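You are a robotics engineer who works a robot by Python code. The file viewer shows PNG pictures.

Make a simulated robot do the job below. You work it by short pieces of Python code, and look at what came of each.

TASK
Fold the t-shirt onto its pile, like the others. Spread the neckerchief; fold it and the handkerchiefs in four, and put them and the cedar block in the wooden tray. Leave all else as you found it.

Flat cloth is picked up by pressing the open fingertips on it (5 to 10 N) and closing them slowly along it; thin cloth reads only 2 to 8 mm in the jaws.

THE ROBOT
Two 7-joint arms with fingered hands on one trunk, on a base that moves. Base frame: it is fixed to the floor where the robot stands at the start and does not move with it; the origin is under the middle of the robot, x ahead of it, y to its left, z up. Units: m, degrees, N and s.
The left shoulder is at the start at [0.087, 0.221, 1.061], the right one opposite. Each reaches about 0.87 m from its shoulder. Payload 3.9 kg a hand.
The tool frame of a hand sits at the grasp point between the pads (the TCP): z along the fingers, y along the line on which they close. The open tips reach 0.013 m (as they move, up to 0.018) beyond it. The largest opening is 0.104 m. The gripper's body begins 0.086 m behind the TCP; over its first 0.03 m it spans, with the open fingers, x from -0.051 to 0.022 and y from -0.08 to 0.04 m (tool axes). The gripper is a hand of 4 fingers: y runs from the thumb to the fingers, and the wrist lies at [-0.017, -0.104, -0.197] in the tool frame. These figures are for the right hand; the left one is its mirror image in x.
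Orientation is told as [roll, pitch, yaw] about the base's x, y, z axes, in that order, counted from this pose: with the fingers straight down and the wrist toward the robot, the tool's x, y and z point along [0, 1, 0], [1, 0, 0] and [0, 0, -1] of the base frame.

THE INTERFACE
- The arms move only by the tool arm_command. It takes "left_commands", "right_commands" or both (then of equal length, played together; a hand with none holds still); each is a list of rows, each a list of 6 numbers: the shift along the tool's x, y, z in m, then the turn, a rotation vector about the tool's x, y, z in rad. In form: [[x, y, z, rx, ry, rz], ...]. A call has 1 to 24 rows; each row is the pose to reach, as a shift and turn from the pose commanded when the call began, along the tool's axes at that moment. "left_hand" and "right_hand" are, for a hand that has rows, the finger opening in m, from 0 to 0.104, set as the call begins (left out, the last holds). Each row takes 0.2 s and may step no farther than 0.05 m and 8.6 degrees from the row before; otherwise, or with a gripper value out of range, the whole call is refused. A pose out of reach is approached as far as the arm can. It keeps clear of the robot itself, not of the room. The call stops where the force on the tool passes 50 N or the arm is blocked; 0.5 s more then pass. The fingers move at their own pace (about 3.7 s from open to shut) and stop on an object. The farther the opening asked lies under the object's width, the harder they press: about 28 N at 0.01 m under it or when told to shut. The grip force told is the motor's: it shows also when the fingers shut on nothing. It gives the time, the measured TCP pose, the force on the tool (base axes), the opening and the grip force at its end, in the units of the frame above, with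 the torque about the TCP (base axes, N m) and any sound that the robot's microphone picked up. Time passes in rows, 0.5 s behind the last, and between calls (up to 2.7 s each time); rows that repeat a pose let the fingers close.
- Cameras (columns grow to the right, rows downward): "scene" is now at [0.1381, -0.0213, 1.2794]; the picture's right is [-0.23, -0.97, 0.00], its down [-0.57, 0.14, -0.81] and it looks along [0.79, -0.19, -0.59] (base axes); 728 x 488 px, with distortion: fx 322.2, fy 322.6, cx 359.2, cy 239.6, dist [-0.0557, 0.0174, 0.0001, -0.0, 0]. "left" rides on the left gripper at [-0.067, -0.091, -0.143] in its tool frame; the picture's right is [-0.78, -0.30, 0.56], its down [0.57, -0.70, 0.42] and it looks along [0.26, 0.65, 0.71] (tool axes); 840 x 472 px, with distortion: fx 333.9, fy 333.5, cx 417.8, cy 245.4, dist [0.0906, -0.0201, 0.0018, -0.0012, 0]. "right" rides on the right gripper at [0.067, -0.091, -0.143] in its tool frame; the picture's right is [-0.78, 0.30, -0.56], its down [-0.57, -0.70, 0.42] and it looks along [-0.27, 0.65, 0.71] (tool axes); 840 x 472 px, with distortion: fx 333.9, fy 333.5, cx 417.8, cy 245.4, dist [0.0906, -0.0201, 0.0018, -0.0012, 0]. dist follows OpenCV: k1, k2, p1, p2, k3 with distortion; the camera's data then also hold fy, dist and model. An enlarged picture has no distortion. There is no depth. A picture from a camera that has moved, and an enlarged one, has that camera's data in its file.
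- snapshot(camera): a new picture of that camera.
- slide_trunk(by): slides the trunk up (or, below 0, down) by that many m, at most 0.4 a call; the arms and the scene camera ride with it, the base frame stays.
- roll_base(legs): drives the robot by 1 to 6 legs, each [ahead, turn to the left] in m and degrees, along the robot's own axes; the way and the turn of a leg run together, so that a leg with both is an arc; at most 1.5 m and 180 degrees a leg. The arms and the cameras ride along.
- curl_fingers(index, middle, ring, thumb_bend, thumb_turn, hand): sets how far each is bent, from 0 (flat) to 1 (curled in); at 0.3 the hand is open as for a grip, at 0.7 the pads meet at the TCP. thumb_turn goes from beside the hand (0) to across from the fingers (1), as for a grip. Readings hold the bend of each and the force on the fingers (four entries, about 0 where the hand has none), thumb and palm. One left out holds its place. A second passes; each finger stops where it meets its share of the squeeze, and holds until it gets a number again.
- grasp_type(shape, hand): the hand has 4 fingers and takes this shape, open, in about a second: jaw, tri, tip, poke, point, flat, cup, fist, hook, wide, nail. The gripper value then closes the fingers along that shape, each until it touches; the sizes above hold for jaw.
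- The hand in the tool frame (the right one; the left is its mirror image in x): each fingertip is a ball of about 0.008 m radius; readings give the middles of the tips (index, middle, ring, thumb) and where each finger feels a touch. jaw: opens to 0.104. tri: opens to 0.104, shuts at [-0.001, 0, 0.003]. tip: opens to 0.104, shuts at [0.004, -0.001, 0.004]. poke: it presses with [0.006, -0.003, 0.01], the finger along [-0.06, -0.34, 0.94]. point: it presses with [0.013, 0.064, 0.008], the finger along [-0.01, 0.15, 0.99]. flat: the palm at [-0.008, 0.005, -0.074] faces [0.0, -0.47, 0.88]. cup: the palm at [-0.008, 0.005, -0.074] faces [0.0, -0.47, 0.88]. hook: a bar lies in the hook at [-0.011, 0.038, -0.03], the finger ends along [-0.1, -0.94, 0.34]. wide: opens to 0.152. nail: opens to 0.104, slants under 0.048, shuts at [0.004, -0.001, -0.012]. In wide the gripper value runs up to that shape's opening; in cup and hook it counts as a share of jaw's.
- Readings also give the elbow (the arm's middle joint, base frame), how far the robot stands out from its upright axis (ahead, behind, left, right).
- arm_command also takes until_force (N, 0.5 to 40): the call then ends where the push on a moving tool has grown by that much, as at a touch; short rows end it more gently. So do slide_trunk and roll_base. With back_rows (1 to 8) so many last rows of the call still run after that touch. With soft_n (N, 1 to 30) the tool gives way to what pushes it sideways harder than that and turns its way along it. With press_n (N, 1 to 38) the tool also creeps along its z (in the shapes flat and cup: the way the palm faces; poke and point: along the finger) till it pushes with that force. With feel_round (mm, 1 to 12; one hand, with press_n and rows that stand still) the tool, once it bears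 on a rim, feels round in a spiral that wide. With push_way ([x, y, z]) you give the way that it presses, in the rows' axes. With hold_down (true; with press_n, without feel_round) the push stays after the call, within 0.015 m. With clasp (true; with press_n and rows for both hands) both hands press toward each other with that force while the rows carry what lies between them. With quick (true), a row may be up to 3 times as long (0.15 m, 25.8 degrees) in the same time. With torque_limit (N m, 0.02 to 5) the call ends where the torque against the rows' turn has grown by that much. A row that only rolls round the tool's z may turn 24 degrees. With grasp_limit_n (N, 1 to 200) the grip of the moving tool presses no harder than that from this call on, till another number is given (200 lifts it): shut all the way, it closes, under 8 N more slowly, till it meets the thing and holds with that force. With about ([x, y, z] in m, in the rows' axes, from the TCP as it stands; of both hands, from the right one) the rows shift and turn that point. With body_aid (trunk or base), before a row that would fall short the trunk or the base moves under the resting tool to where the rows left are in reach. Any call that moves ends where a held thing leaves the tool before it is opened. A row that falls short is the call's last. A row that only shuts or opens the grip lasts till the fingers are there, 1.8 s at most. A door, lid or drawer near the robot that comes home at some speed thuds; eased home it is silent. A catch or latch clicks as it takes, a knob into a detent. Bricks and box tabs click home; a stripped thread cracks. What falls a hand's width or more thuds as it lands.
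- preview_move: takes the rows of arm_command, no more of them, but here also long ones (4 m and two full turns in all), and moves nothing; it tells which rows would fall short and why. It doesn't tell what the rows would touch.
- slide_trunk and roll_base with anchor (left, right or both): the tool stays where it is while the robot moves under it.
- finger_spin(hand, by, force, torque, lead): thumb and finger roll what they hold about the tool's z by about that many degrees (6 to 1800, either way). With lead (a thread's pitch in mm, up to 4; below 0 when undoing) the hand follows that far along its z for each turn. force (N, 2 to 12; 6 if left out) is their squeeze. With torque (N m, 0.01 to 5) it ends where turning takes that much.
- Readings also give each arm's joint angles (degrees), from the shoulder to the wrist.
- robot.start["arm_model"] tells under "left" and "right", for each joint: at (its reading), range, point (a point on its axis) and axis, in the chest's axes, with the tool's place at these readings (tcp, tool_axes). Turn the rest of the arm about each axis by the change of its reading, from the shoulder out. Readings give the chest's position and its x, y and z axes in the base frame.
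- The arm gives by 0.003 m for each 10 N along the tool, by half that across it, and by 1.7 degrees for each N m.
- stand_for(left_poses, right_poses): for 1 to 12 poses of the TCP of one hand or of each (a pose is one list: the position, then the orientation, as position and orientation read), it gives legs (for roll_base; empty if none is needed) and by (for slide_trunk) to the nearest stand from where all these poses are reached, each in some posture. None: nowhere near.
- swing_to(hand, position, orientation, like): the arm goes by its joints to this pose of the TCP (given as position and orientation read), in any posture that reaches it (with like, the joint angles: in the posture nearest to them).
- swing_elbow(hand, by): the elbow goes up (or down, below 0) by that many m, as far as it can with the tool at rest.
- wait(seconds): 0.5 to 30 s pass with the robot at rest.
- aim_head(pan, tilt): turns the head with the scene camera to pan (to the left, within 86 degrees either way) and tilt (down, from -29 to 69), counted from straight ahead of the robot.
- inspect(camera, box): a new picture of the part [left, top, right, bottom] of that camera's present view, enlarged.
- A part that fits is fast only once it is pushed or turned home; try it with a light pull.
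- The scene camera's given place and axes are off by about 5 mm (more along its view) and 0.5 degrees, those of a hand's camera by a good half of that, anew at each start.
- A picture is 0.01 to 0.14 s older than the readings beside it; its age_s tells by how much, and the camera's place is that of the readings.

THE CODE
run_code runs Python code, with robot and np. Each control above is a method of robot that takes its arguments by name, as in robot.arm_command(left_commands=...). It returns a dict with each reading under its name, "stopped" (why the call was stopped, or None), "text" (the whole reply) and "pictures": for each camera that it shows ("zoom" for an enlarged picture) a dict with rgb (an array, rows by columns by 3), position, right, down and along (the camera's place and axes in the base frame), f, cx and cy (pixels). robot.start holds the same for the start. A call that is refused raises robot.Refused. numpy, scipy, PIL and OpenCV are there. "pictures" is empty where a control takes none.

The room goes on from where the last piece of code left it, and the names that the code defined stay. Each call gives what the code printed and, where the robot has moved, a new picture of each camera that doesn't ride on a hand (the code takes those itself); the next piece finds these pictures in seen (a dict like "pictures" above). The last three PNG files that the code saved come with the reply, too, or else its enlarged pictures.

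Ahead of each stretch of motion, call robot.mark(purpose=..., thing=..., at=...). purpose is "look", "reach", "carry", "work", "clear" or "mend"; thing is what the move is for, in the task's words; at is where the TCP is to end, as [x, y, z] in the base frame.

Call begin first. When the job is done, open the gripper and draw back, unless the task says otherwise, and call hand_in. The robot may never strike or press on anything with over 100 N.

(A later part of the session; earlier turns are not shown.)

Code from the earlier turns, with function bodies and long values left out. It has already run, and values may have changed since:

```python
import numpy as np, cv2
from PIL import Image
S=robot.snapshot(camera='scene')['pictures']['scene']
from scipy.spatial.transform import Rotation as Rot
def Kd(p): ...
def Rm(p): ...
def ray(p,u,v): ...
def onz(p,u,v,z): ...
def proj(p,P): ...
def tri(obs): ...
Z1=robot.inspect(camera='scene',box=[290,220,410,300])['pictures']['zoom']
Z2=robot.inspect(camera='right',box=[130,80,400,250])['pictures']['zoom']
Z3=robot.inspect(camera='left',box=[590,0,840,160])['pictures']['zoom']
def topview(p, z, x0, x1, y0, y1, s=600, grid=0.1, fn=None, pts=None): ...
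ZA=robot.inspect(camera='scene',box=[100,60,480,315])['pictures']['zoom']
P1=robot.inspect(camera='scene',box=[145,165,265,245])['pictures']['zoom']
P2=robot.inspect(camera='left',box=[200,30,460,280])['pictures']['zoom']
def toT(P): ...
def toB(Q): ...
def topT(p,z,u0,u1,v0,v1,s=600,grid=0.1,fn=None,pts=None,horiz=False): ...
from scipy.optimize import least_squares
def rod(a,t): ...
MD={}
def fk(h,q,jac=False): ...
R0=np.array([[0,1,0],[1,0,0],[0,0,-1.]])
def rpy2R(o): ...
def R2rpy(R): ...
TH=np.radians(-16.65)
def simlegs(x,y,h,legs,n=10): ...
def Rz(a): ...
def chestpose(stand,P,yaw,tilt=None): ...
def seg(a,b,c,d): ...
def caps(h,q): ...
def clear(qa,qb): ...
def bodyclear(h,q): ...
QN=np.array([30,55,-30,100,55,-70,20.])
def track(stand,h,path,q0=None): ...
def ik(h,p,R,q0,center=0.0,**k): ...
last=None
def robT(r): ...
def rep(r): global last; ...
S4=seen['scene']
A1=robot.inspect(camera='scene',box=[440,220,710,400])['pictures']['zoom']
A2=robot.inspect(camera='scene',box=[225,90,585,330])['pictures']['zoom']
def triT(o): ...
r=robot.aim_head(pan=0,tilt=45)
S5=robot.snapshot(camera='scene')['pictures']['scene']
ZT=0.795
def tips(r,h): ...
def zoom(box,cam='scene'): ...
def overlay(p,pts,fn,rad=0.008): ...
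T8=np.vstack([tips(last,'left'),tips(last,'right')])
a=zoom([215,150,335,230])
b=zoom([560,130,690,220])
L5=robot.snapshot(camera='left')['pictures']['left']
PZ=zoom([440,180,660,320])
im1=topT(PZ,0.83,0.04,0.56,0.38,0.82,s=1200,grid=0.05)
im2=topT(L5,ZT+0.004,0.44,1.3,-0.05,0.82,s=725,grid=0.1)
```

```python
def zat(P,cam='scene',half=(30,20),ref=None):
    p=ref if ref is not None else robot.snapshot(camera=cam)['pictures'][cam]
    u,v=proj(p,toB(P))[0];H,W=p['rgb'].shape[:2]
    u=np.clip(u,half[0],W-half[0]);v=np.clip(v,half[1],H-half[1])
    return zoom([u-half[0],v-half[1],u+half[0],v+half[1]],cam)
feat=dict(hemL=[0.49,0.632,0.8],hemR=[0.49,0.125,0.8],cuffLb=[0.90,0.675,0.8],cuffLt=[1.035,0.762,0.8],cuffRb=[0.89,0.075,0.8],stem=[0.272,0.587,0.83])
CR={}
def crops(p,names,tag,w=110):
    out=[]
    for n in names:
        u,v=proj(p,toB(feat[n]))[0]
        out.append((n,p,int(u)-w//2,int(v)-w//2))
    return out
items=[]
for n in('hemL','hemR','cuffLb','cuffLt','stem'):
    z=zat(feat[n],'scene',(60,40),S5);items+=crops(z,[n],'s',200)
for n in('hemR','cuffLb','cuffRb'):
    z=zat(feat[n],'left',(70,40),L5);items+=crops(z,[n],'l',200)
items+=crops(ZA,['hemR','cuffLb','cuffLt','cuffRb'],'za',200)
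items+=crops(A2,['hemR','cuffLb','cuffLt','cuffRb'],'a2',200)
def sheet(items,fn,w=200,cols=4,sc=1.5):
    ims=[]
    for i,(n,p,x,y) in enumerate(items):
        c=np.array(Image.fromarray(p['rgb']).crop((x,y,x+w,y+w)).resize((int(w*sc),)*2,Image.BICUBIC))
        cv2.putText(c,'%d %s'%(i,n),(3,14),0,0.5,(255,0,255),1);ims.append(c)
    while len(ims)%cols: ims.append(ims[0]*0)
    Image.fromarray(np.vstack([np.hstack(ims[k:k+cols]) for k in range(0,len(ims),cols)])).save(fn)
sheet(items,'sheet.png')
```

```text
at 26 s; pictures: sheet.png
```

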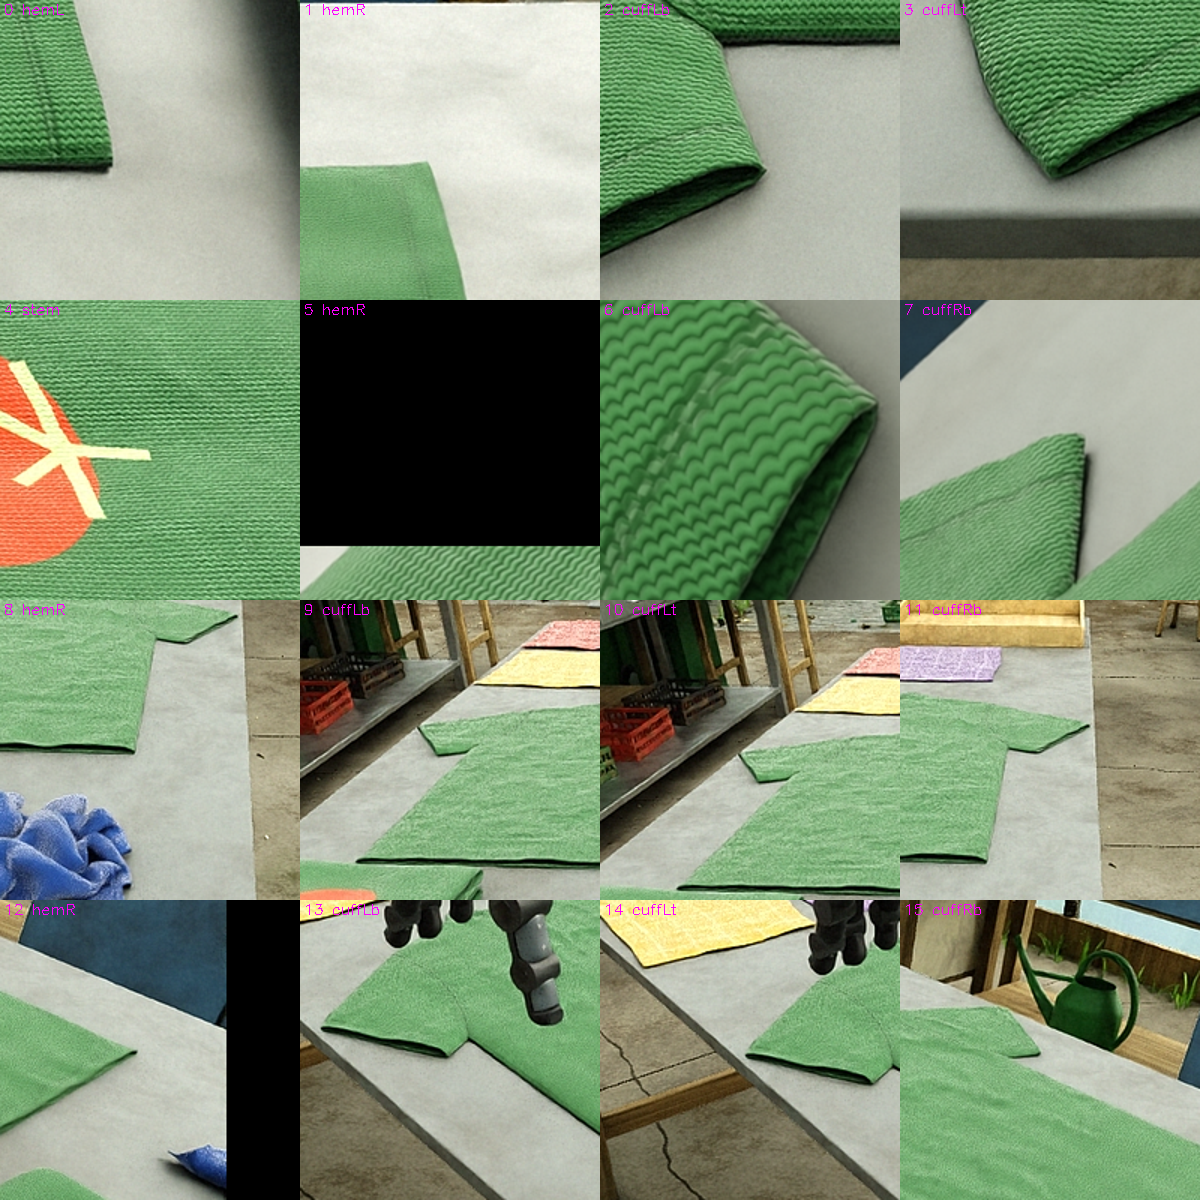

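```python
clicks={0:(112,164),1:(428,163),2:(766,171),3:(1054,178),4:(150,455),6:(877,405),7:(1082,435),8:(135,750),9:(438,754),10:(739,754),11:(1038,752),12:(137,1051),13:(447,1056),14:(746,1053),15:(1040,1055)}
OBS=[]
for i,(x,y) in clicks.items():
    n,p,x0,y0=items[i];OBS.append((n,'left' if i in(5,6,7) else 'scene',p,x0+(x-300*(i%4))/1.5,y0+(y-300*(i//4))/1.5))
OBS+=[('hemL','scene',P1,365,97),('hemL','scene',A1,53,138),('stem','scene',P1,233,250),('stem','scene',A1,309,243),('stem','left',P2,373,241)]
for nm,o in dict(tl=[(Z1,336,265),(Z2,251,161),(Z3,599,172)],bl=[(Z1,341,294),(Z2,218,180),(Z3,661,204)],br=[(Z1,474,282),(Z2,322,262)],tr=[(Z1,467,253),(Z2,351,243)],cloth=[(Z1,327,139),(Z2,429,109),(Z3,318,65)]).items():
    for c,(p,u,v) in zip(('scene','right','left'),o): OBS.append((nm,c,p,u,v))
FIX=[(T8[3],a,372,420),(T8[0],a,478,168),(T8[4],b,108,122),(T8[6],b,280,112)]
def corr(p,x):
    q=dict(p);R=Rm(p);q['position']=np.array(p['position'])+R.T@x[:3]
    R2=Rot.from_rotvec(x[3:]).as_matrix()@R;q['right'],q['down'],q['along']=R2;return q
names=sorted(set(o[0] for o in OBS));cams=['scene','left','right']
X0=np.array([tri([(p,u,v) for n,c,p,u,v in OBS if n==nm])[0] for nm in names])
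def res(x):
    C={c:x[6*i:6*i+6] for i,c in enumerate(cams)};X=x[18:].reshape(-1,3);out=[]
    for n,c,p,u,v in OBS:
        q=corr(p,C[c]);P=X[names.index(n)];d=np.linalg.norm(P-q['position'])
        out+=list((proj(q,P)[0]-[u,v])/p['f']*d/(0.0015 if c=='scene' else 0.003))
    for P,p,u,v in FIX:
        q=corr(p,C['scene']);d=np.linalg.norm(P-q['position']);out+=list((proj(q,P)[0]-[u,v])/p['f']*d/0.004)
    out+=list(C['scene'][:3]/0.006)+list(C['scene'][3:]/np.radians(0.6))
    for c in cams[1:]: out+=list(C[c][:3]/0.004)+list(C[c][3:]/np.radians(0.4))
    return np.array(out)
sol=least_squares(res,np.r_[np.zeros(18),X0.ravel()],x_scale=0.01)
CAL={c:sol.x[6*i:6*i+6] for i,c in enumerate(cams)}
for c in cams: print(c,CAL[c][:3].round(4),np.degrees(CAL[c][3:]).round(2))
for n,X in zip(names,sol.x[18:].reshape(-1,3)): print(n,toT(X).round(3))
print(np.round(sol.fun,1))
```

```text
scene [ 0.0059 -0.006  -0.0006] [ 0.04 -0.2  -0.2 ]
left [-0.0039 -0.0002  0.0017] [0.17 0.29 0.04]
right [-0.0046 -0.0043 -0.0041] [-0.4   0.48 -0.06]
bl [0.021 0.097 0.83 ]
br [0.031 0.051 0.829]
cloth [0.144 0.114 0.807]
cuffLb [0.887 0.677 0.805]
cuffLt [1.024 0.763 0.806]
cuffRb [0.887 0.084 0.803]
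hemL [0.493 0.633 0.804]
hemR [0.491 0.134 0.806]
stem [0.262 0.585 0.833]
tl [0.037 0.1   0.83 ]
tr [0.047 0.054 0.829]
[ 0.  -0.1 -0.7 -0.4 -0.4 -0.7 -0.2 -1.4  0.4 -0.4  0.4  0.2  0.8  0.5
 -0.5  0.4 -0.1  0.1 -0.1 -0.4 -0.1  0.5  0.4  0.1  0.   0.4 -0.7  1.7
  0.1 -1.   0.1 -0.2 -0.1  0.4  0.6  0.2 -0.4  0.7 -1.  -0.7  0.4 -0.
 -0.3 -0.1 -0.2 -0.   0.4  0.  -0.2 -0.2 -0.2  0.  -0.  -0.  -0.   0.
  0.   0.   0.  -0.1  0.4  0.2 -0.2 -0.3 -0.3 -0.1  0.5 -0.5  0.5  0.2
  0.7  0.1  0.4 -0.   1.  -1.  -0.1  0.1 -0.3 -0.3 -1.  -0.1  0.4  0.4
  0.7  0.1 -1.1 -1.1 -1.  -1.   1.2 -0.1]
at 26 s; pictures: none, as the robot has not moved
```

```python
ZT=0.80
THd=np.degrees(TH)
def snap(cam='scene'): return corr(robot.snapshot(camera=cam)['pictures'][cam],CAL[cam])
def zoom(box,cam='scene'): return corr(robot.inspect(camera=cam,box=[int(b) for b in box])['pictures']['zoom'],CAL[cam])
def pT(p,u,v,z): return toT(onz(p,u,v,z))
def zreg(u0,u1,v0,v1,z=0.81,cam='scene',z2=None):
    p=snap(cam);H,W=p['rgb'].shape[:2]
    uv=proj(p,toB(np.array([[a,b,c] for a in(u0,u1) for b in(v0,v1) for c in (z,z2 or z)])));uv=uv[uv[:,0]>-5e3]
    lo=np.maximum(uv.min(0),0);hi=np.minimum(uv.max(0),[W,H])
    return zoom([lo[0],lo[1],hi[0],hi[1]],cam)
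def look(u0,u1,v0,v1,z=0.806,s=None,grid=0.05,fn='top.png',raw='raw.png',pts=None,cam='scene'):
    p=zreg(u0,u1,v0,v1,z,cam)
    if s is None: s=min(900/(u1-u0),900/(v1-v0))
    if raw: Image.fromarray(p['rgb']).save(raw)
    topT(p,z,u0,u1,v0,v1,s=s,grid=grid,fn=fn,pts=pts);return p
def ori(yaw,tilt=None):
    # tool axes in table frame; tilt = rotation vector (deg) in table frame
    R=Rz(yaw)@R0
    return R if tilt is None else Rot.from_rotvec(np.radians(tilt)).as_matrix()@R
def cur(h): return toT(last[h+'_position']),Rz(-THd)@rpy2R(last[h+'_orientation'])
from scipy.interpolate import PchipInterpolator
from scipy.spatial.transform import Slerp
def plan(paths,step=0.03,astep=6.5,start=None,ease=True):
    # paths: hand -> list of (pos,R), same number of waypoints; one flowing path through them
    hs=list(paths);W={h:[(start[h] if start else cur(h))]+[(np.array(p,float),R) for p,R in paths[h]] for h in hs}
    n=len(W[hs[0]]);steps=np.broadcast_to(step,(n-1,))
    dur=[max([1e-3]+[max(np.linalg.norm(W[h][i+1][0]-W[h][i][0])/steps[i],np.degrees(Rot.from_matrix(W[h][i+1][1]@W[h][i][1].T).magnitude())/astep) for h in hs]) for i in range(n-1)]
    t=np.r_[0,np.cumsum(dur)];N=max(1,int(np.ceil(t[-1])))
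    while True:
        ts=np.linspace(0,t[-1],N+1);out={};ok=True
        for h in hs:
            P=np.array([w[0] for w in W[h]])
            pp=PchipInterpolator(t,P)(ts) if n>2 else P[0]+(P[1]-P[0])*(ts/t[-1])[:,None]
            rr=Slerp(t,Rot.from_matrix([w[1] for w in W[h]]))(np.clip(ts,0,t[-1]))
            if np.linalg.norm(np.diff(pp,axis=0),axis=1).max()>0.0485 or np.degrees((rr[1:]*rr[:-1].inv()).magnitude()).max()>8.3: ok=False
            out[h]=list(zip(pp[1:],rr[1:].as_matrix()))
        if ok: return out
        N+=1
def torows(h,seq):
    p0,Rr=cur(h)
    return [[float(x) for x in np.r_[Rr.T@(p-p0),Rot.from_matrix(Rr.T@R).as_rotvec()]] for p,R in seq]
def simulate(pl,stand=None,q0=None,verbose=True):
    stand=robT(last) if stand is None else stand
    Q={};E={}
    for h in('left','right'):
        q=np.array(q0[h] if q0 and h in q0 else last[h+'_joint angles'],float);Q[h]=[];E[h]=[]
        N=len(next(iter(pl.values())))
        for i in range(N):
            if h in pl:
                p,R=pl[h][i];q,e,a=ik(h,Rz(-stand[2])@(p-np.array([stand[0],stand[1],stand[3]])),Rz(-stand[2])@R,q);E[h].append(e+0.003*a)
            Q[h].append(q)
    cl=[clear(a,b) for a,b in zip(Q['left'],Q['right'])]
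    bc=min(bodyclear(h,q) for h in pl for q in Q[h])
    if verbose:
        for h in pl: print(h,'err mm',np.round(np.array(E[h])*1000).astype(int).tolist(),'q end',np.round(Q[h][-1]).astype(int).tolist())
        print('arm clearance',round(min(cl),3),'body',round(bc,3))
    return Q,E,min(cl),bc
def preview(pl):
    N=len(next(iter(pl.values())));idx=np.unique(np.round(np.linspace(0,N-1,min(N,24))).astype(int))
    r=robot.preview_move(**{h+'_commands':torows(h,[pl[h][i] for i in idx]) for h in pl});print('preview:',r['text'][:700]);return r
def run(pl,hand=None,quiet=False,**kw):
    N=len(next(iter(pl.values())));k=int(np.ceil(N/24));cuts=np.round(np.linspace(0,N,k+1)).astype(int)
    global last
    for j,(a,b) in enumerate(zip(cuts[:-1],cuts[1:])):
        args={h+'_commands':torows(h,pl[h][a:b]) for h in pl}
        if hand is not None and j==0:
            for h in pl:
                w=hand.get(h) if isinstance(hand,dict) else hand
                if w is not None: args[h+'_hand']=float(w)
        r=robot.arm_command(**args,**kw);last=r
        if r['stopped']: break
    if not quiet or r['stopped']: rep(r)
    return r
def mark(purpose,thing,at): robot.mark(purpose=purpose,thing=thing,at=[round(float(x),3) for x in toB(at)])
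last=robot.inspect.__self__.start if False else last
p=look(0.04,0.56,0.38,0.82,z=0.833,raw=None)
RL=ori(-102);RR=ori(-15)
start={'left':(np.array([1.015,0.719,0.822]),RL),'right':(np.array([0.538,0.613,0.822]),RR)}
def arc(vf,r,u,th,k=0.85,z0=0.835): return [u,vf+r*np.cos(np.radians(th)),z0+k*r*np.sin(np.radians(th))]
pl=plan({'left':[([1.008,0.89,0.84],RL)]+[(arc(0.7215,0.169,1.008,t),RL) for t in(45,90,135,180)],'right':[([0.565,0.816,0.84],RR)]+[(arc(0.7215,0.095,0.565,t),RR) for t in(45,90,135,180)]},start=start)
Q,E,_,_=simulate(pl,q0={'left':QN,'right':QN});print(Q['right'][0].round())
```

```text
left err mm [0, 0, 0, 0, 0, 0, 0, 0, 0, 0, 0, 0, 0, 0, 0, 0, 0, 0, 0, 0, 0, 0, 0, 0, 0] q end [48, 57, -56, 81, 58, -46, 27]
right err mm [0, 0, 0, 0, 0, 0, 0, 0, 0, 0, 0, 0, 0, 0, 0, 0, 0, 0, 0, 0, 0, 0, 0, 0, 0] q end [51, 47, -47, 80, 93, -64, -47]
arm clearance 0.349 body 0.14
[ 40.  48. -38.  88.  87. -68. -46.]
at 26 s; pictures: top.png
```

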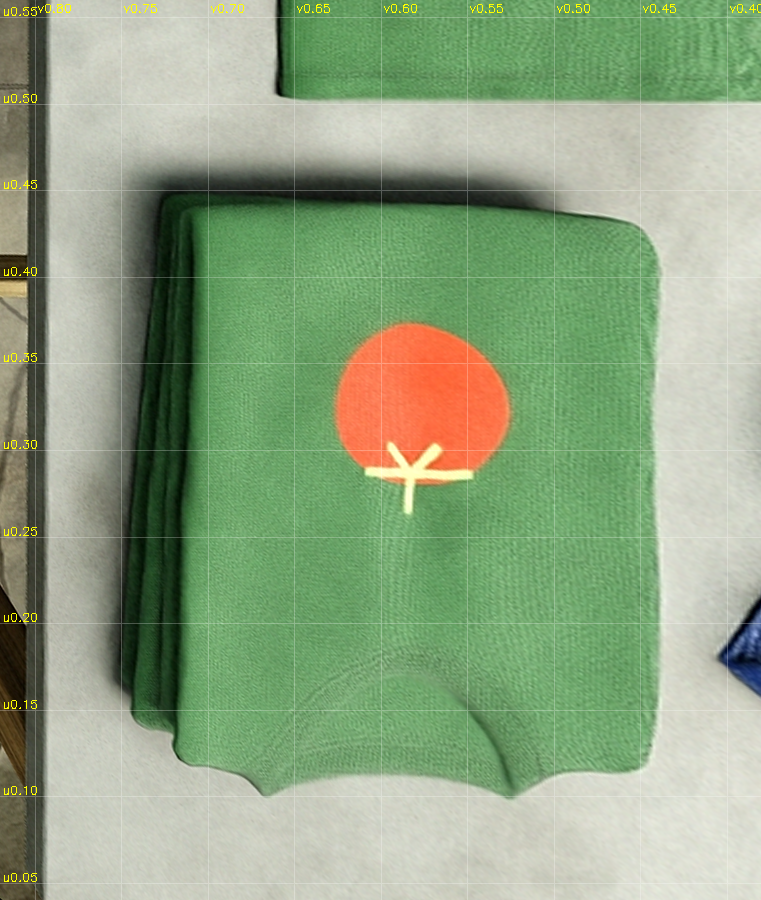

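```python
mark('reach','t-shirt',[0.538,0.613,0.83])
r=robot.swing_to(hand='right',position=toB([0.538,0.613,0.96]).tolist(),orientation=R2rpy(Rz(THd)@RR).tolist(),like=[40,55,-38,95,87,-72,-40]);rep(r)
pl=plan({'left':[([1.0,0.715,0.91],RL),([1.015,0.719,0.842],RL)],'right':[([0.538,0.613,0.89],RR),([0.538,0.613,0.842],RR)]},step=[0.025,0.02])
simulate(pl);print(len(pl['left']))
r=run(pl,hand=0.05)
print(r['left_fingertips'],r['right_fingertips'])
a=zreg(0.9,1.12,0.62,0.8,z2=0.88);b=zreg(0.44,0.66,0.52,0.7,z2=0.88)
overlay(a,tips(r,'left'),'a.png');overlay(b,tips(r,'right'),'b.png')
Image.fromarray(np.vstack([snap('left')['rgb'],snap('right')['rgb']])).save('c.png')
```

```text
t 30.6 stopped None stand [  0.724   1.263 -90.55    1.162]
  left [0.847 0.67  1.038] [  0.   0. -90.] F [0.1, -0.1, -0.1] open 0.1037 grip 0.1 fing [0.0, 0.0, 0.1, 0.0, 0.1, 0.1] q [54, 53, -40, 119, 48, -93, 62]
  right [0.538 0.613 0.96 ] [  0.   0. -15.] F [0.0, 0.0, -0.5] open 0.1037 grip 0.1 fing [0.0, 0.0, 0.0, 0.0, 0.0, 0.1] q [51, 42, -24, 81, 84, -87, -43]
left err mm [0, 0, 0, 0, 0, 0, 0, 0, 0, 0, 0, 0] q end [11, 73, -30, 121, 44, -51, 39]
right err mm [0, 0, 0, 0, 0, 0, 0, 0, 0, 0, 0, 0] q end [52, 47, -45, 74, 95, -67, -51]
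arm clearance 0.284 body 0.241
12
t 33.4 stopped None stand [  0.724   1.263 -90.65    1.163]
  left [1.015 0.72  0.842] [  -0.   -0. -102.] F [-0.1, 0.3, 0.1] open 0.05 grip 0.1 fing [0.0, 0.0, 0.0, 0.0, 0.0, 0.1] q [10, 71, -28, 120, 43, -53, 37]
  right [0.539 0.612 0.842] [ -0.  -0. -15.] F [0.1, -0.1, -0.1] open 0.049 grip 0.0 fing [0.1, 0.0, 0.1, 0.0, 0.0, 0.0] q [44, 38, -28, 74, 81, -77, -52]
  * left joints allow a turn about the tool's z of [200.0, -130.0]
  * right joints allow a turn about the tool's z of [200.0, -40.0]
[[-0.0101, 0.032, 0.0039], [0.01, 0.0334, 0.0047], [0.0316, 0.0324, 0.0002], [-0.0006, -0.034, 0.0042]] [[0.0101, 0.0327, 0.0045], [-0.0113, 0.0329, 0.004], [-0.0323, 0.0336, 0.0003], [0.0003, -0.0336, 0.0033]]
at 33 s; pictures: scene, a.png, b.png, c.png
```

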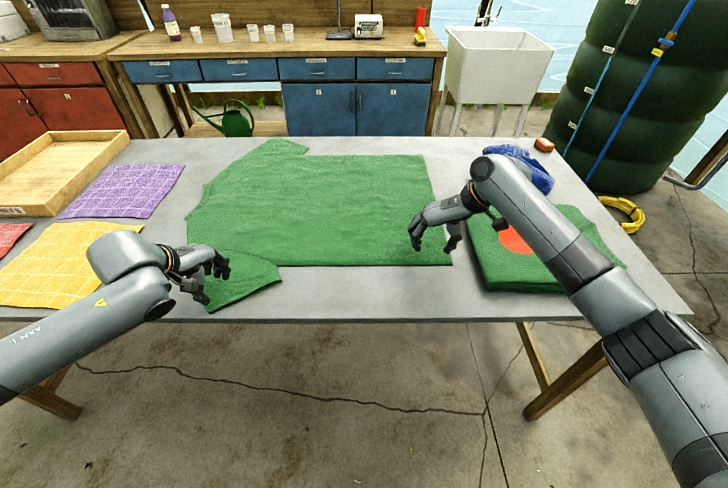

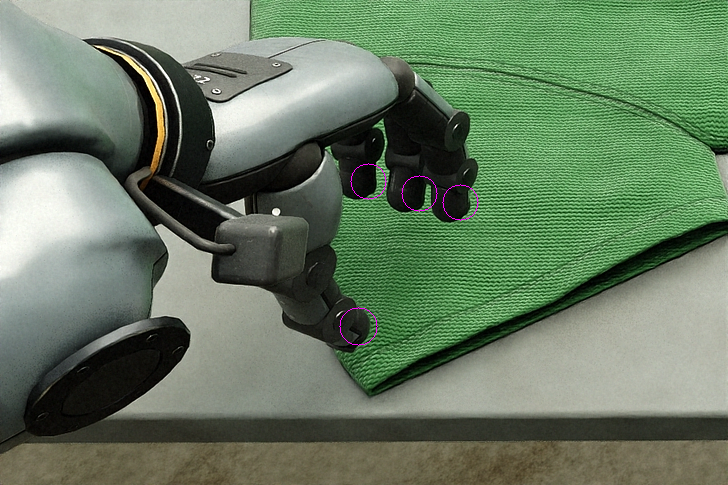

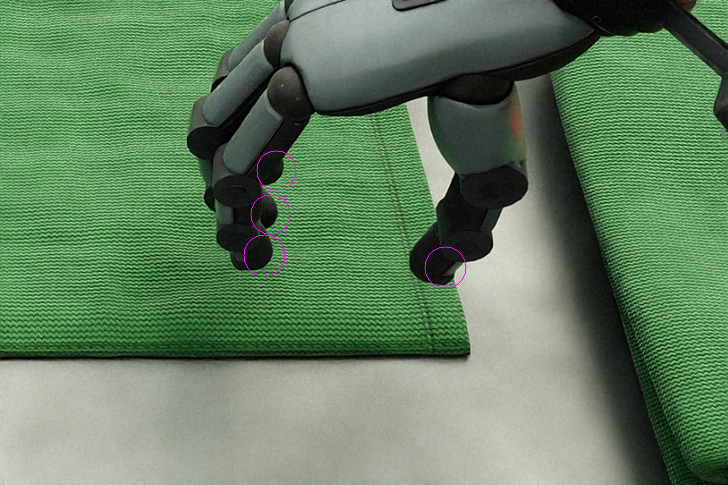

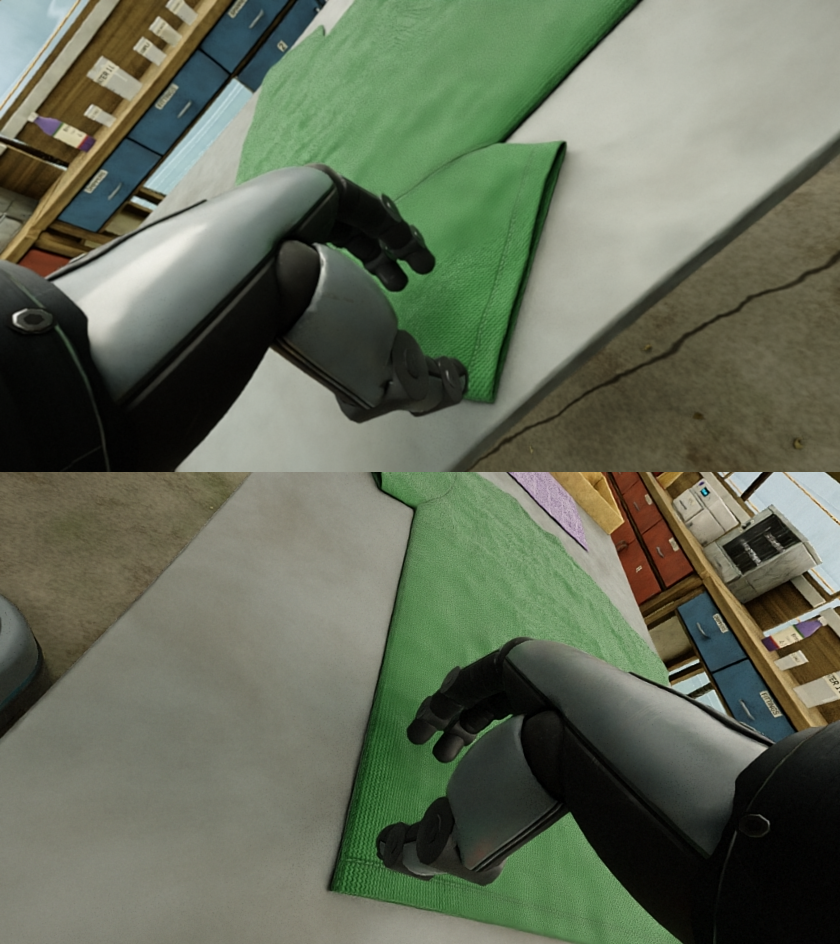

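```python
def still(hs,n): return {h+'_commands':[[0.0]*6]*n for h in hs}
mark('reach','t-shirt',[1.012,0.719,0.815])
pl=plan({'left':[([1.012,0.719,0.823],RL)],'right':[([0.538,0.615,0.823],RR)]},step=0.007)
for h in pl: pl[h]+= [pl[h][-1]]*7
r=run(pl,press_n=7)
print(r['left_fingertips'],r['right_fingertips'])
```

```text
t 35.8 stopped None stand [  0.724   1.263 -90.55    1.163]
  left [1.012 0.718 0.814] [   0.   -1. -102.] F [0.6, -0.1, 8.6] open 0.05 grip 0.1 fing [0.0, 0.0, 0.0, 0.0, 0.0, 0.0] q [9, 67, -31, 118, 39, -51, 37]
  right [0.539 0.615 0.811] [  0.  -0. -15.] F [-0.1, -0.1, 7.0] open 0.05 grip 0.0 fing [0.0, 0.1, 0.1, 0.1, 0.0, 0.0] q [43, 36, -29, 72, 80, -74, -55]
  * left_mean force [0.63, 0.0, 6.44]
  * right_mean force [-0.43, -0.29, 4.99]
  * left joints allow a turn about the tool's z of [200.0, -90.0]
  * right joints allow a turn about the tool's z of [190.0, -40.0]
[[-0.0091, 0.0329, 0.0034], [0.01, 0.0334, 0.0047], [0.0316, 0.0324, 0.0002], [-0.0006, -0.034, 0.0042]] [[0.0095, 0.0321, 0.0041], [-0.0109, 0.0317, 0.0043], [-0.0323, 0.0336, 0.0003], [0.0006, -0.0336, 0.0031]]
at 36 s; pictures: scene
```

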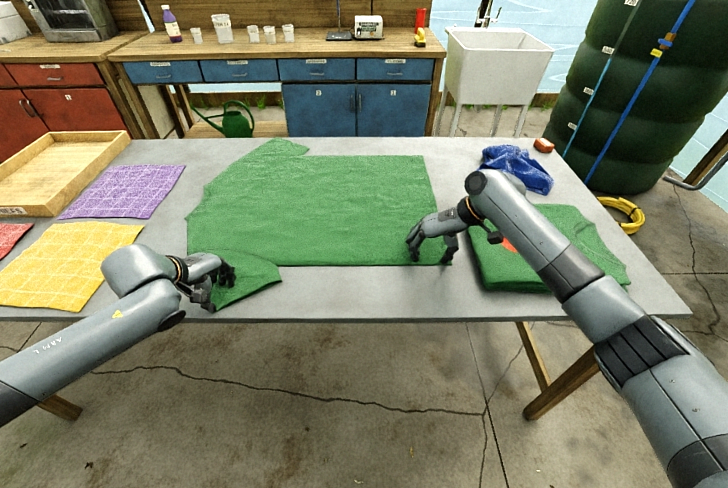

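```python
mark('work','t-shirt',[1.012,0.719,0.814])
r=robot.arm_command(**still(['left','right'],11),left_hand=0.0,right_hand=0.0,press_n=7);rep(r)
a=zreg(0.9,1.12,0.62,0.8,z2=0.88);b=zreg(0.44,0.66,0.52,0.7,z2=0.88)
Image.fromarray(np.vstack([a['rgb'],b['rgb']])).save('a.png')
Image.fromarray(np.vstack([snap('left')['rgb'],snap('right')['rgb']])).save('c.png')
```

```text
t 40.6 stopped None stand [  0.724   1.263 -90.65    1.163]
  left [1.011 0.718 0.815] [  -0.   -0. -102.] F [-2.2, -1.3, 6.8] open 0.0 grip 28.2 fing [0.1, 0.0, 0.0, 0.0, 0.1, 0.0] q [9, 67, -31, 118, 39, -51, 37]
  right [0.539 0.615 0.811] [ -0.  -0. -15.] F [1.1, -0.1, 7.2] open 0.0 grip 27.6 fing [0.0, 0.0, 0.0, 0.0, 0.1, 0.1] q [43, 36, -29, 72, 80, -74, -55]
  * left_mean force [-2.21, -1.35, 6.96]
  * right_mean force [1.04, -0.16, 6.88]
  * left joints allow a turn about the tool's z of [200.0, -90.0]
  * right joints allow a turn about the tool's z of [190.0, -40.0]
at 41 s; pictures: scene, a.png, c.png
```

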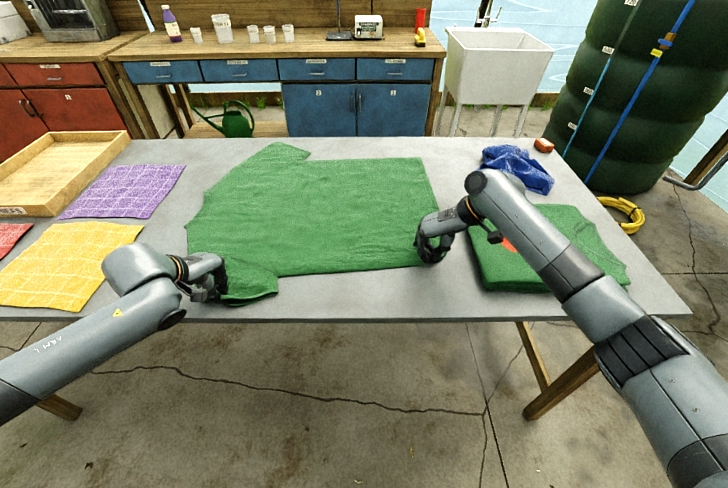

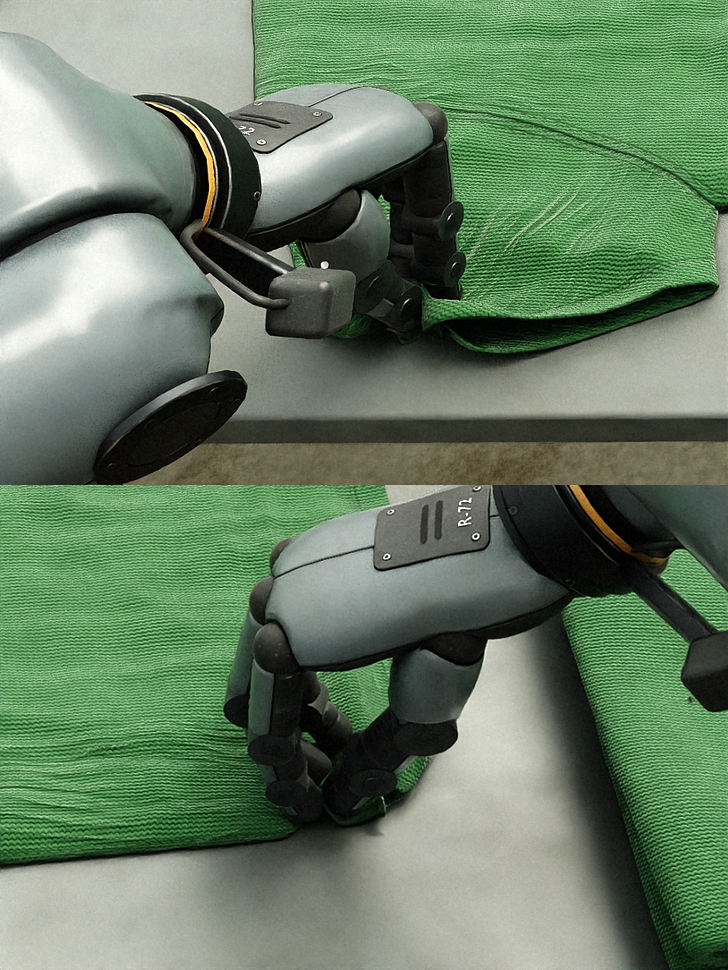

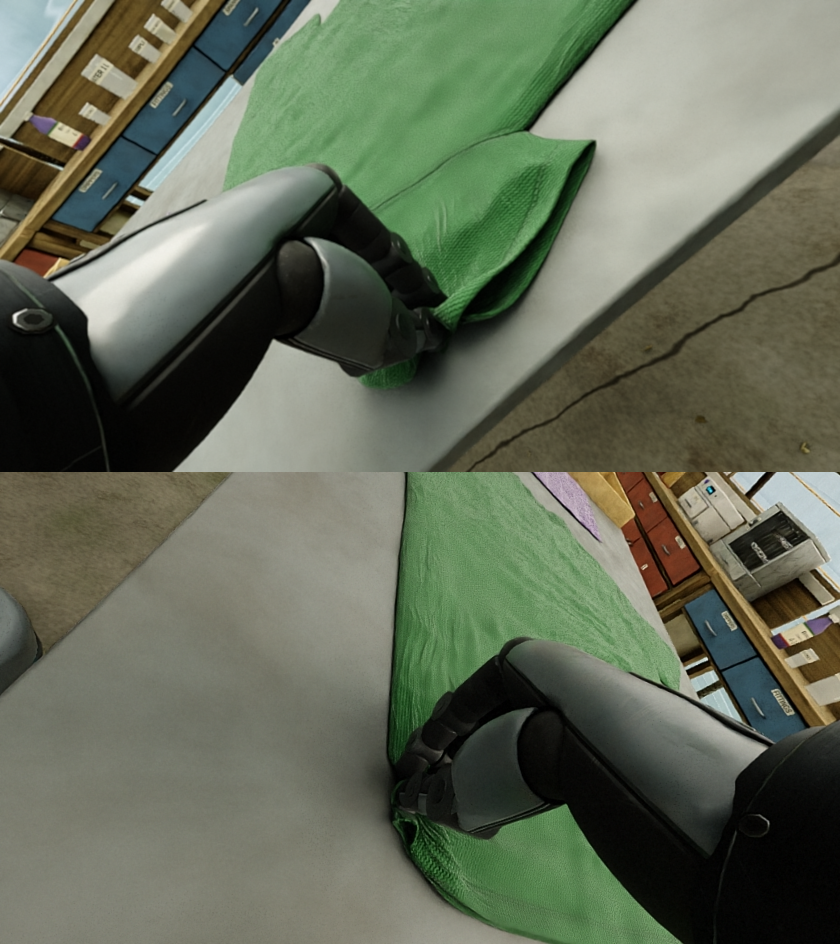

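```python
mark('work','t-shirt',[1.008,0.76,0.84])
pl=plan({'left':[([1.010,0.724,0.832],RL),([1.008,0.76,0.842],RL)],'right':[([0.545,0.625,0.83],RR),([0.556,0.675,0.84],RR)]},step=0.014)
r=run(pl)
p=look(0.4,1.3,0.0,0.9)
a=zreg(0.9,1.12,0.64,0.84,z2=0.88);b=zreg(0.44,0.66,0.56,0.76,z2=0.88)
Image.fromarray(np.vstack([a['rgb'],b['rgb']])).save('a.png')
```

```text
t 42.4 stopped None stand [  0.724   1.263 -90.65    1.163]
  left [1.008 0.76  0.837] [  -0.    1. -102.] F [-0.1, -0.4, -0.2] open 0.0 grip 27.5 fing [0.0, 0.0, 0.0, 0.0, 0.0, 0.1] q [1, 74, -25, 128, 40, -52, 41]
  right [0.555 0.675 0.835] [  0.   0. -15.] F [-0.1, -0.4, -0.7] open 0.0 grip 27.6 fing [0.0, 0.1, 0.0, 0.1, 0.0, 0.0] q [33, 42, -27, 94, 78, -76, -42]
  * left joints allow a turn about the tool's z of [210.0, -80.0]
  * right joints allow a turn about the tool's z of [160.0, -140.0]
at 43 s; pictures: scene, raw.png, top.png, a.png
```

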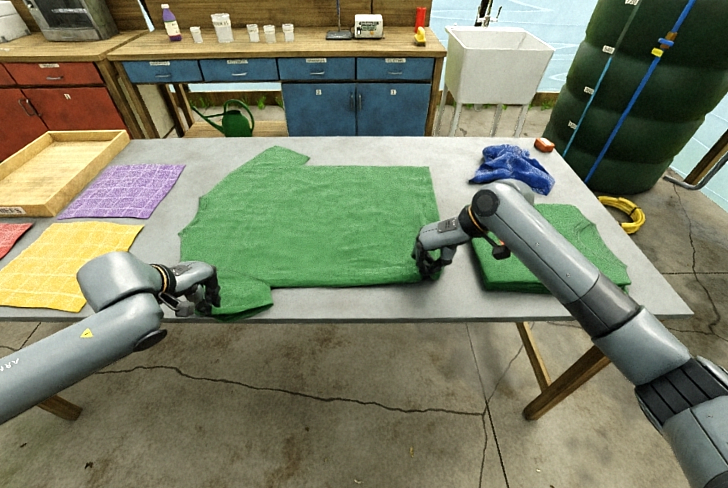

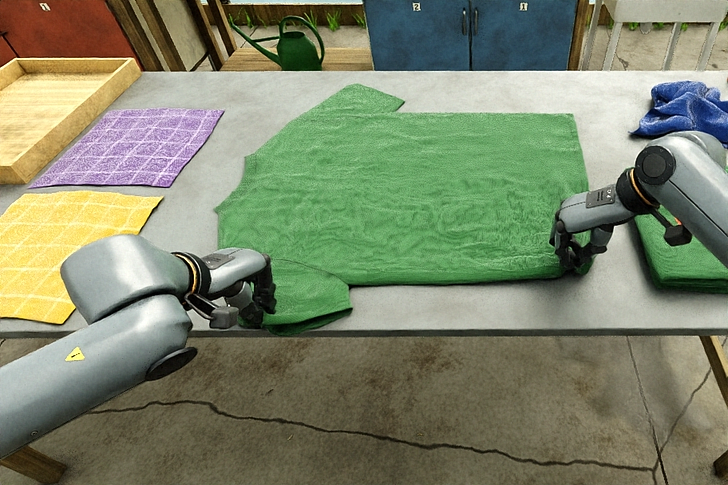

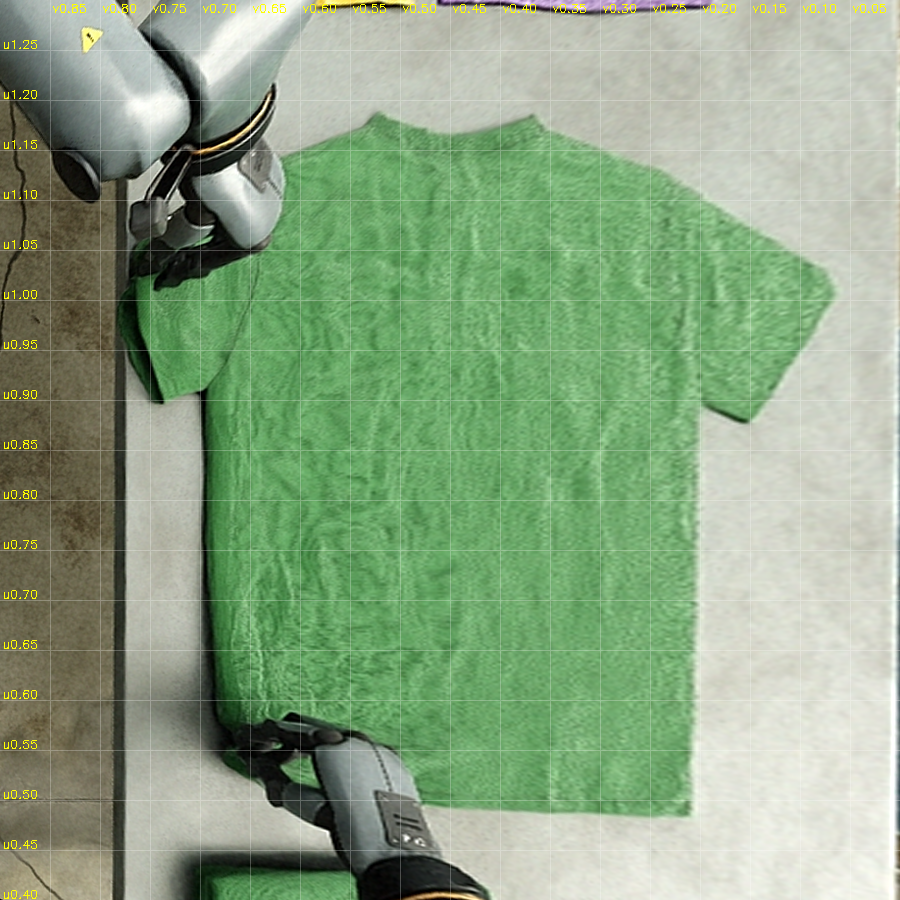

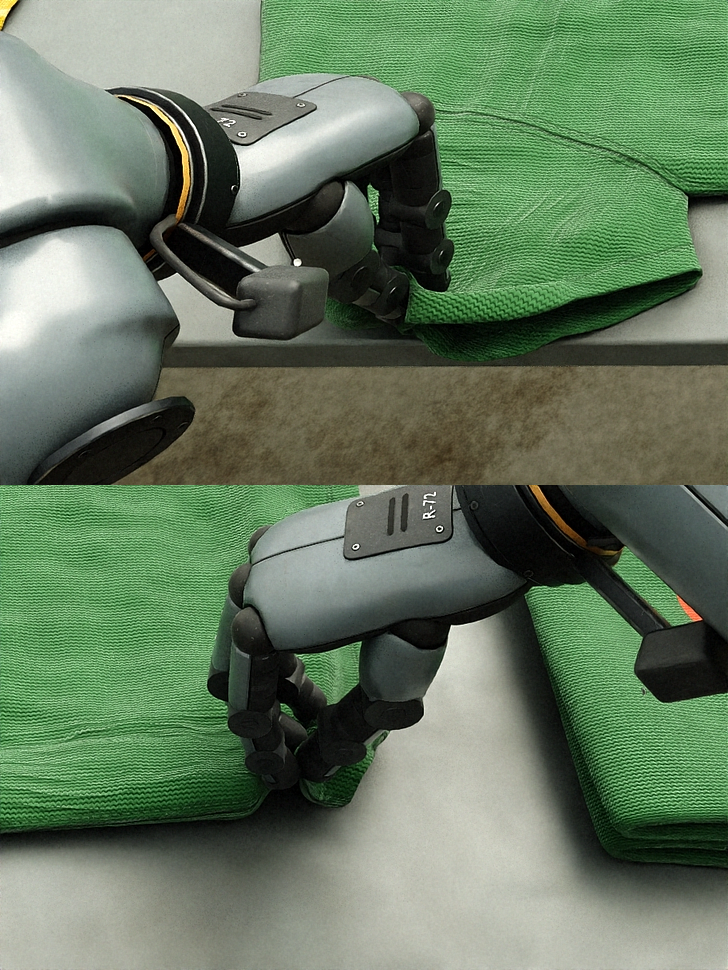

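```python
vf=0.718
RL1=ori(-102,[8,0,0]);RR1=ori(-15,[5,0,0])
mark('work','t-shirt',[1.008,0.70,0.975])
pl=plan({'left':[([1.008,0.893,0.838],RL),(arc(vf,0.175,1.008,45,z0=0.825),RL),(arc(vf,0.175,1.008,100,z0=0.825),RL1)],
         'right':[([0.558,0.799,0.836],RR),(arc(vf,0.081,0.558,45,z0=0.825),RR),(arc(vf,0.081,0.558,100,z0=0.825),RR1)]},step=[0.022,0.028,0.028])
simulate(pl);preview(pl)
r=run(pl)
p=look(0.4,1.3,0.0,0.9)
```

```text
left err mm [0, 0, 0, 0, 0, 0, 0, 0, 0, 0, 0, 0, 0, 0, 0, 0] q end [-51, 137, 40, 110, 102, -33, 34]
right err mm [0, 0, 0, 0, 0, 0, 0, 0, 0, 0, 0, 0, 0, 0, 0, 0] q end [48, 62, -46, 101, 100, -66, -35]
arm clearance 0.382 body 0.137
preview: every row is in reach
left fingertips at the last pose, as now bent (base frame): [[1.762, 0.158, 0.967], [1.778, 0.15, 0.966], [1.795, 0.144, 0.97], [1.776, 0.165, 0.97]]
right fingertips at the last pose, as now bent (base frame): [[1.353, 0.303, 0.89], [1.342, 0.289, 0.887], [1.327, 0.277, 0.891], [1.338, 0.305, 0.89]]
t 48.1 stopped None stand [  0.724   1.263 -90.55    1.163]
  left [1.008 0.688 0.972] [  -1.    8. -102.] F [-0.1, 0.4, -0.1] open 0.0 grip 28.0 fing [0.0, 0.0, 0.0, 0.0, 0.0, 0.0] q [-44, 142, 32, 111, 108, -29, 33]
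  right [0.558 0.703 0.893] [  5.   1. -15.] F [0.0, 0.4, -0.4] open 0.0 grip 27.4 fing [0.0, 0.1, 0.0, 0.0, 0.0, 0.0] q [34, 46, -24, 101, 83, -83, -34]
  * left joints allow a turn about the tool's z of [50.0, -60.0]
  * right joints allow a turn about the tool's z of [120.0, -150.0]
at 49 s; pictures: scene, raw.png, top.png
```

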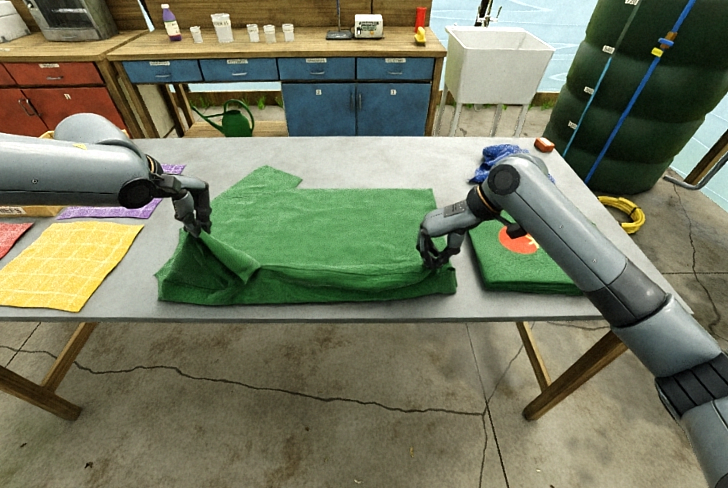

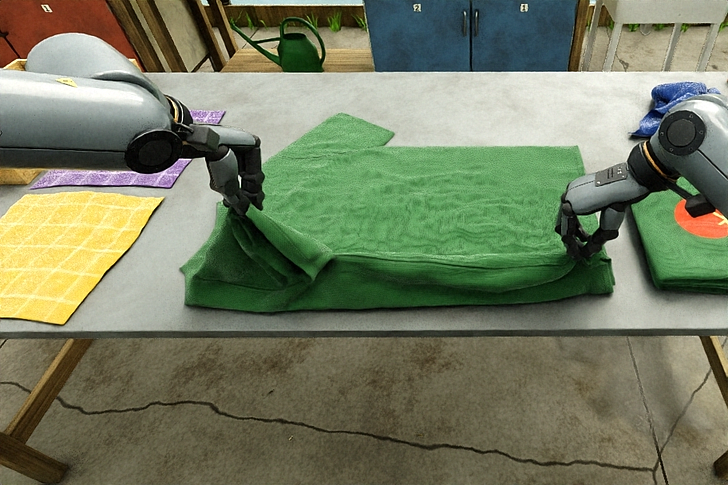

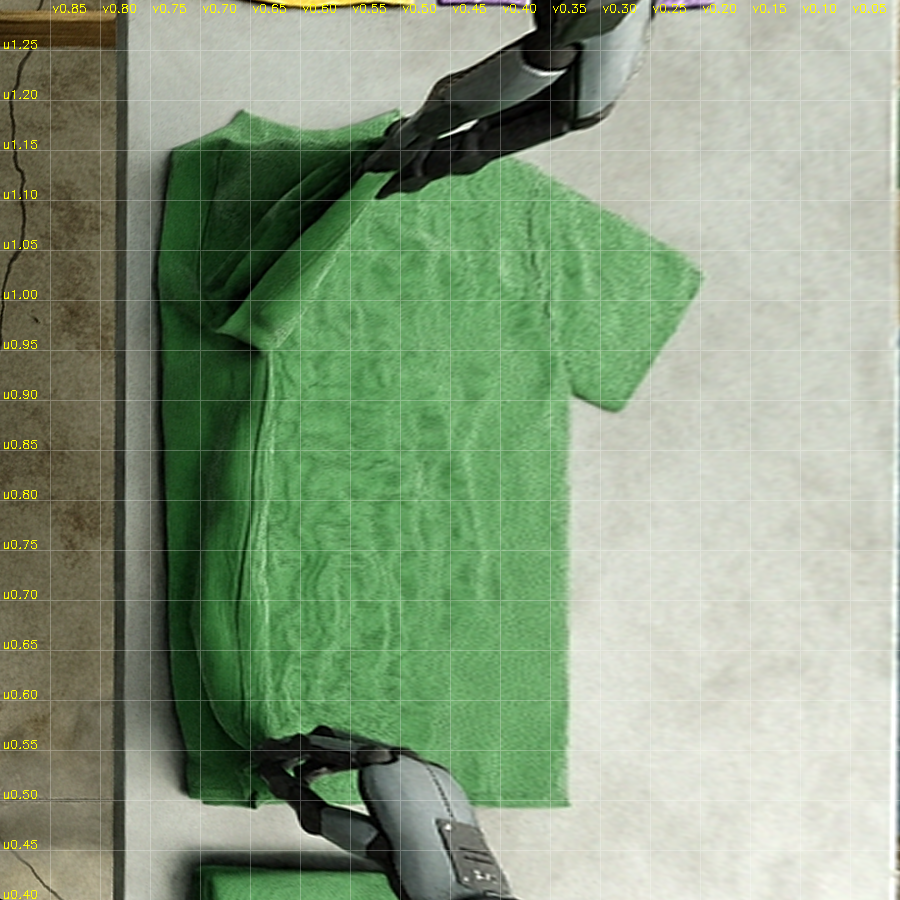

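```python
RL2=ori(-102,[12,0,0]);RR2=ori(-15,[10,0,0])
mark('work','t-shirt',[1.012,0.525,0.835])
pl=plan({'left':[([1.010,0.595,0.925],RL2),([1.012,0.525,0.84],RL2)],
         'right':[([0.553,0.66,0.87],RR2),([0.549,0.63,0.832],RR2)]},step=[0.026,0.02])
simulate(pl);r=preview(pl)
if 'every row' in r['text']:
    r=run(pl)
    p=look(0.4,1.3,0.0,0.9,z=0.81)
```

```text
left err mm [0, 13, 40, 64, 85, 105, 124, 142, 159, 175] q end [-63, 144, 36, 101, 82, -13, 51]
right err mm [0, 0, 0, 0, 0, 0, 0, 0, 0, 0] q end [56, 43, -49, 67, 100, -73, -50]
arm clearance 0.381 body 0.225
preview: left hand would fall short: row 3, 4, 5, 6, 7, 8, 9, 10 (row 3: joint 1, 2 at its end (1 is at the shoulder); short by 0.022 m and 1.0 degrees; another posture of the arm reaches the last pose; with body_aid the robot looks for a place from which the rows are in reach)
left fingertips at the last pose, as now bent (base frame): [[1.718, 0.001, 0.835], [1.734, -0.007, 0.833], [1.752, -0.013, 0.837], [1.732, 0.008, 0.838]]
right fingertips at the last pose, as now bent (base frame): [[1.324, 0.237, 0.829], [1.313, 0.223, 0.825], [1.298, 0.21, 0.828], [1.308, 0.238, 0.83]]
at 49 s; pictures: scene
```

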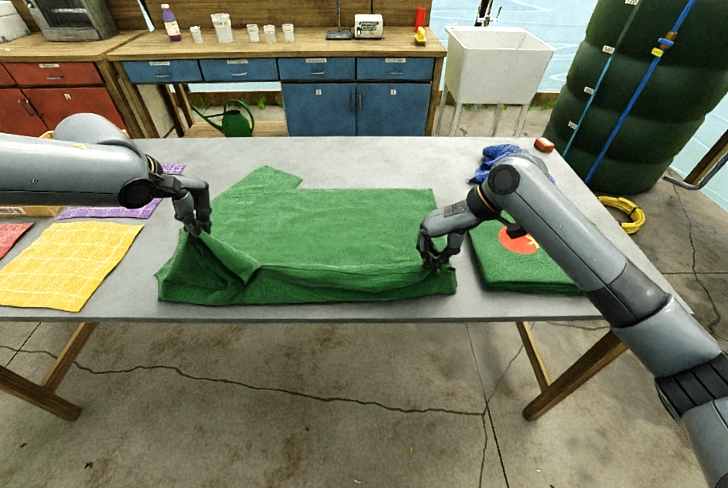

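```python
def selfmotion(h,q,sgn,n=60,st=4):
    q=np.array(q,float);p0,Rr,_=fk(h,q);out=[];prev=None;m=MD[h]
    for k in range(n):
        p,R,pts,J=fk(h,q,True);N=np.linalg.svd(J)[2][-1]
        if prev is None: N=N*np.sign(N[0])*sgn
        elif N@prev<0: N=-N
        prev=N;q=q+st*N
        for _ in range(2):
            p,R,pts,J=fk(h,q,True);q=q+np.degrees(np.linalg.pinv(J)@np.r_[p0-p,Rot.from_matrix(Rr@R.T).as_rotvec()])
        if (q<m['rng'][:,0]).any() or (q>m['rng'][:,1]).any(): break
        out.append(np.r_[q,fk(h,q)[2][3]])
    return np.array(out)
np.set_printoptions(suppress=True,linewidth=150)
print(last['left_joint angles'],fk('left',last['left_joint angles'])[2][3])
for s in(1,-1):
    o=selfmotion('left',last['left_joint angles'],s,n=80);print(s);print(o[::5].round(2) if len(o) else o)
```

```text
[-43.9, 142.2, 31.6, 110.6, 107.5, -28.7, 32.7] [0.19771379 0.40628839 0.17921143]
1
[[-42.39 143.71  29.6  110.57 109.7  -27.43  31.75   0.2    0.4    0.18]]
-1
[[-45.57 140.75  33.76 110.6  105.47 -29.98  33.49   0.2    0.41   0.17]
 [-55.81 134.95  46.2  110.28  97.6  -35.96  35.67   0.19   0.43   0.15]]
at 49 s; pictures: none, as the robot has not moved
```

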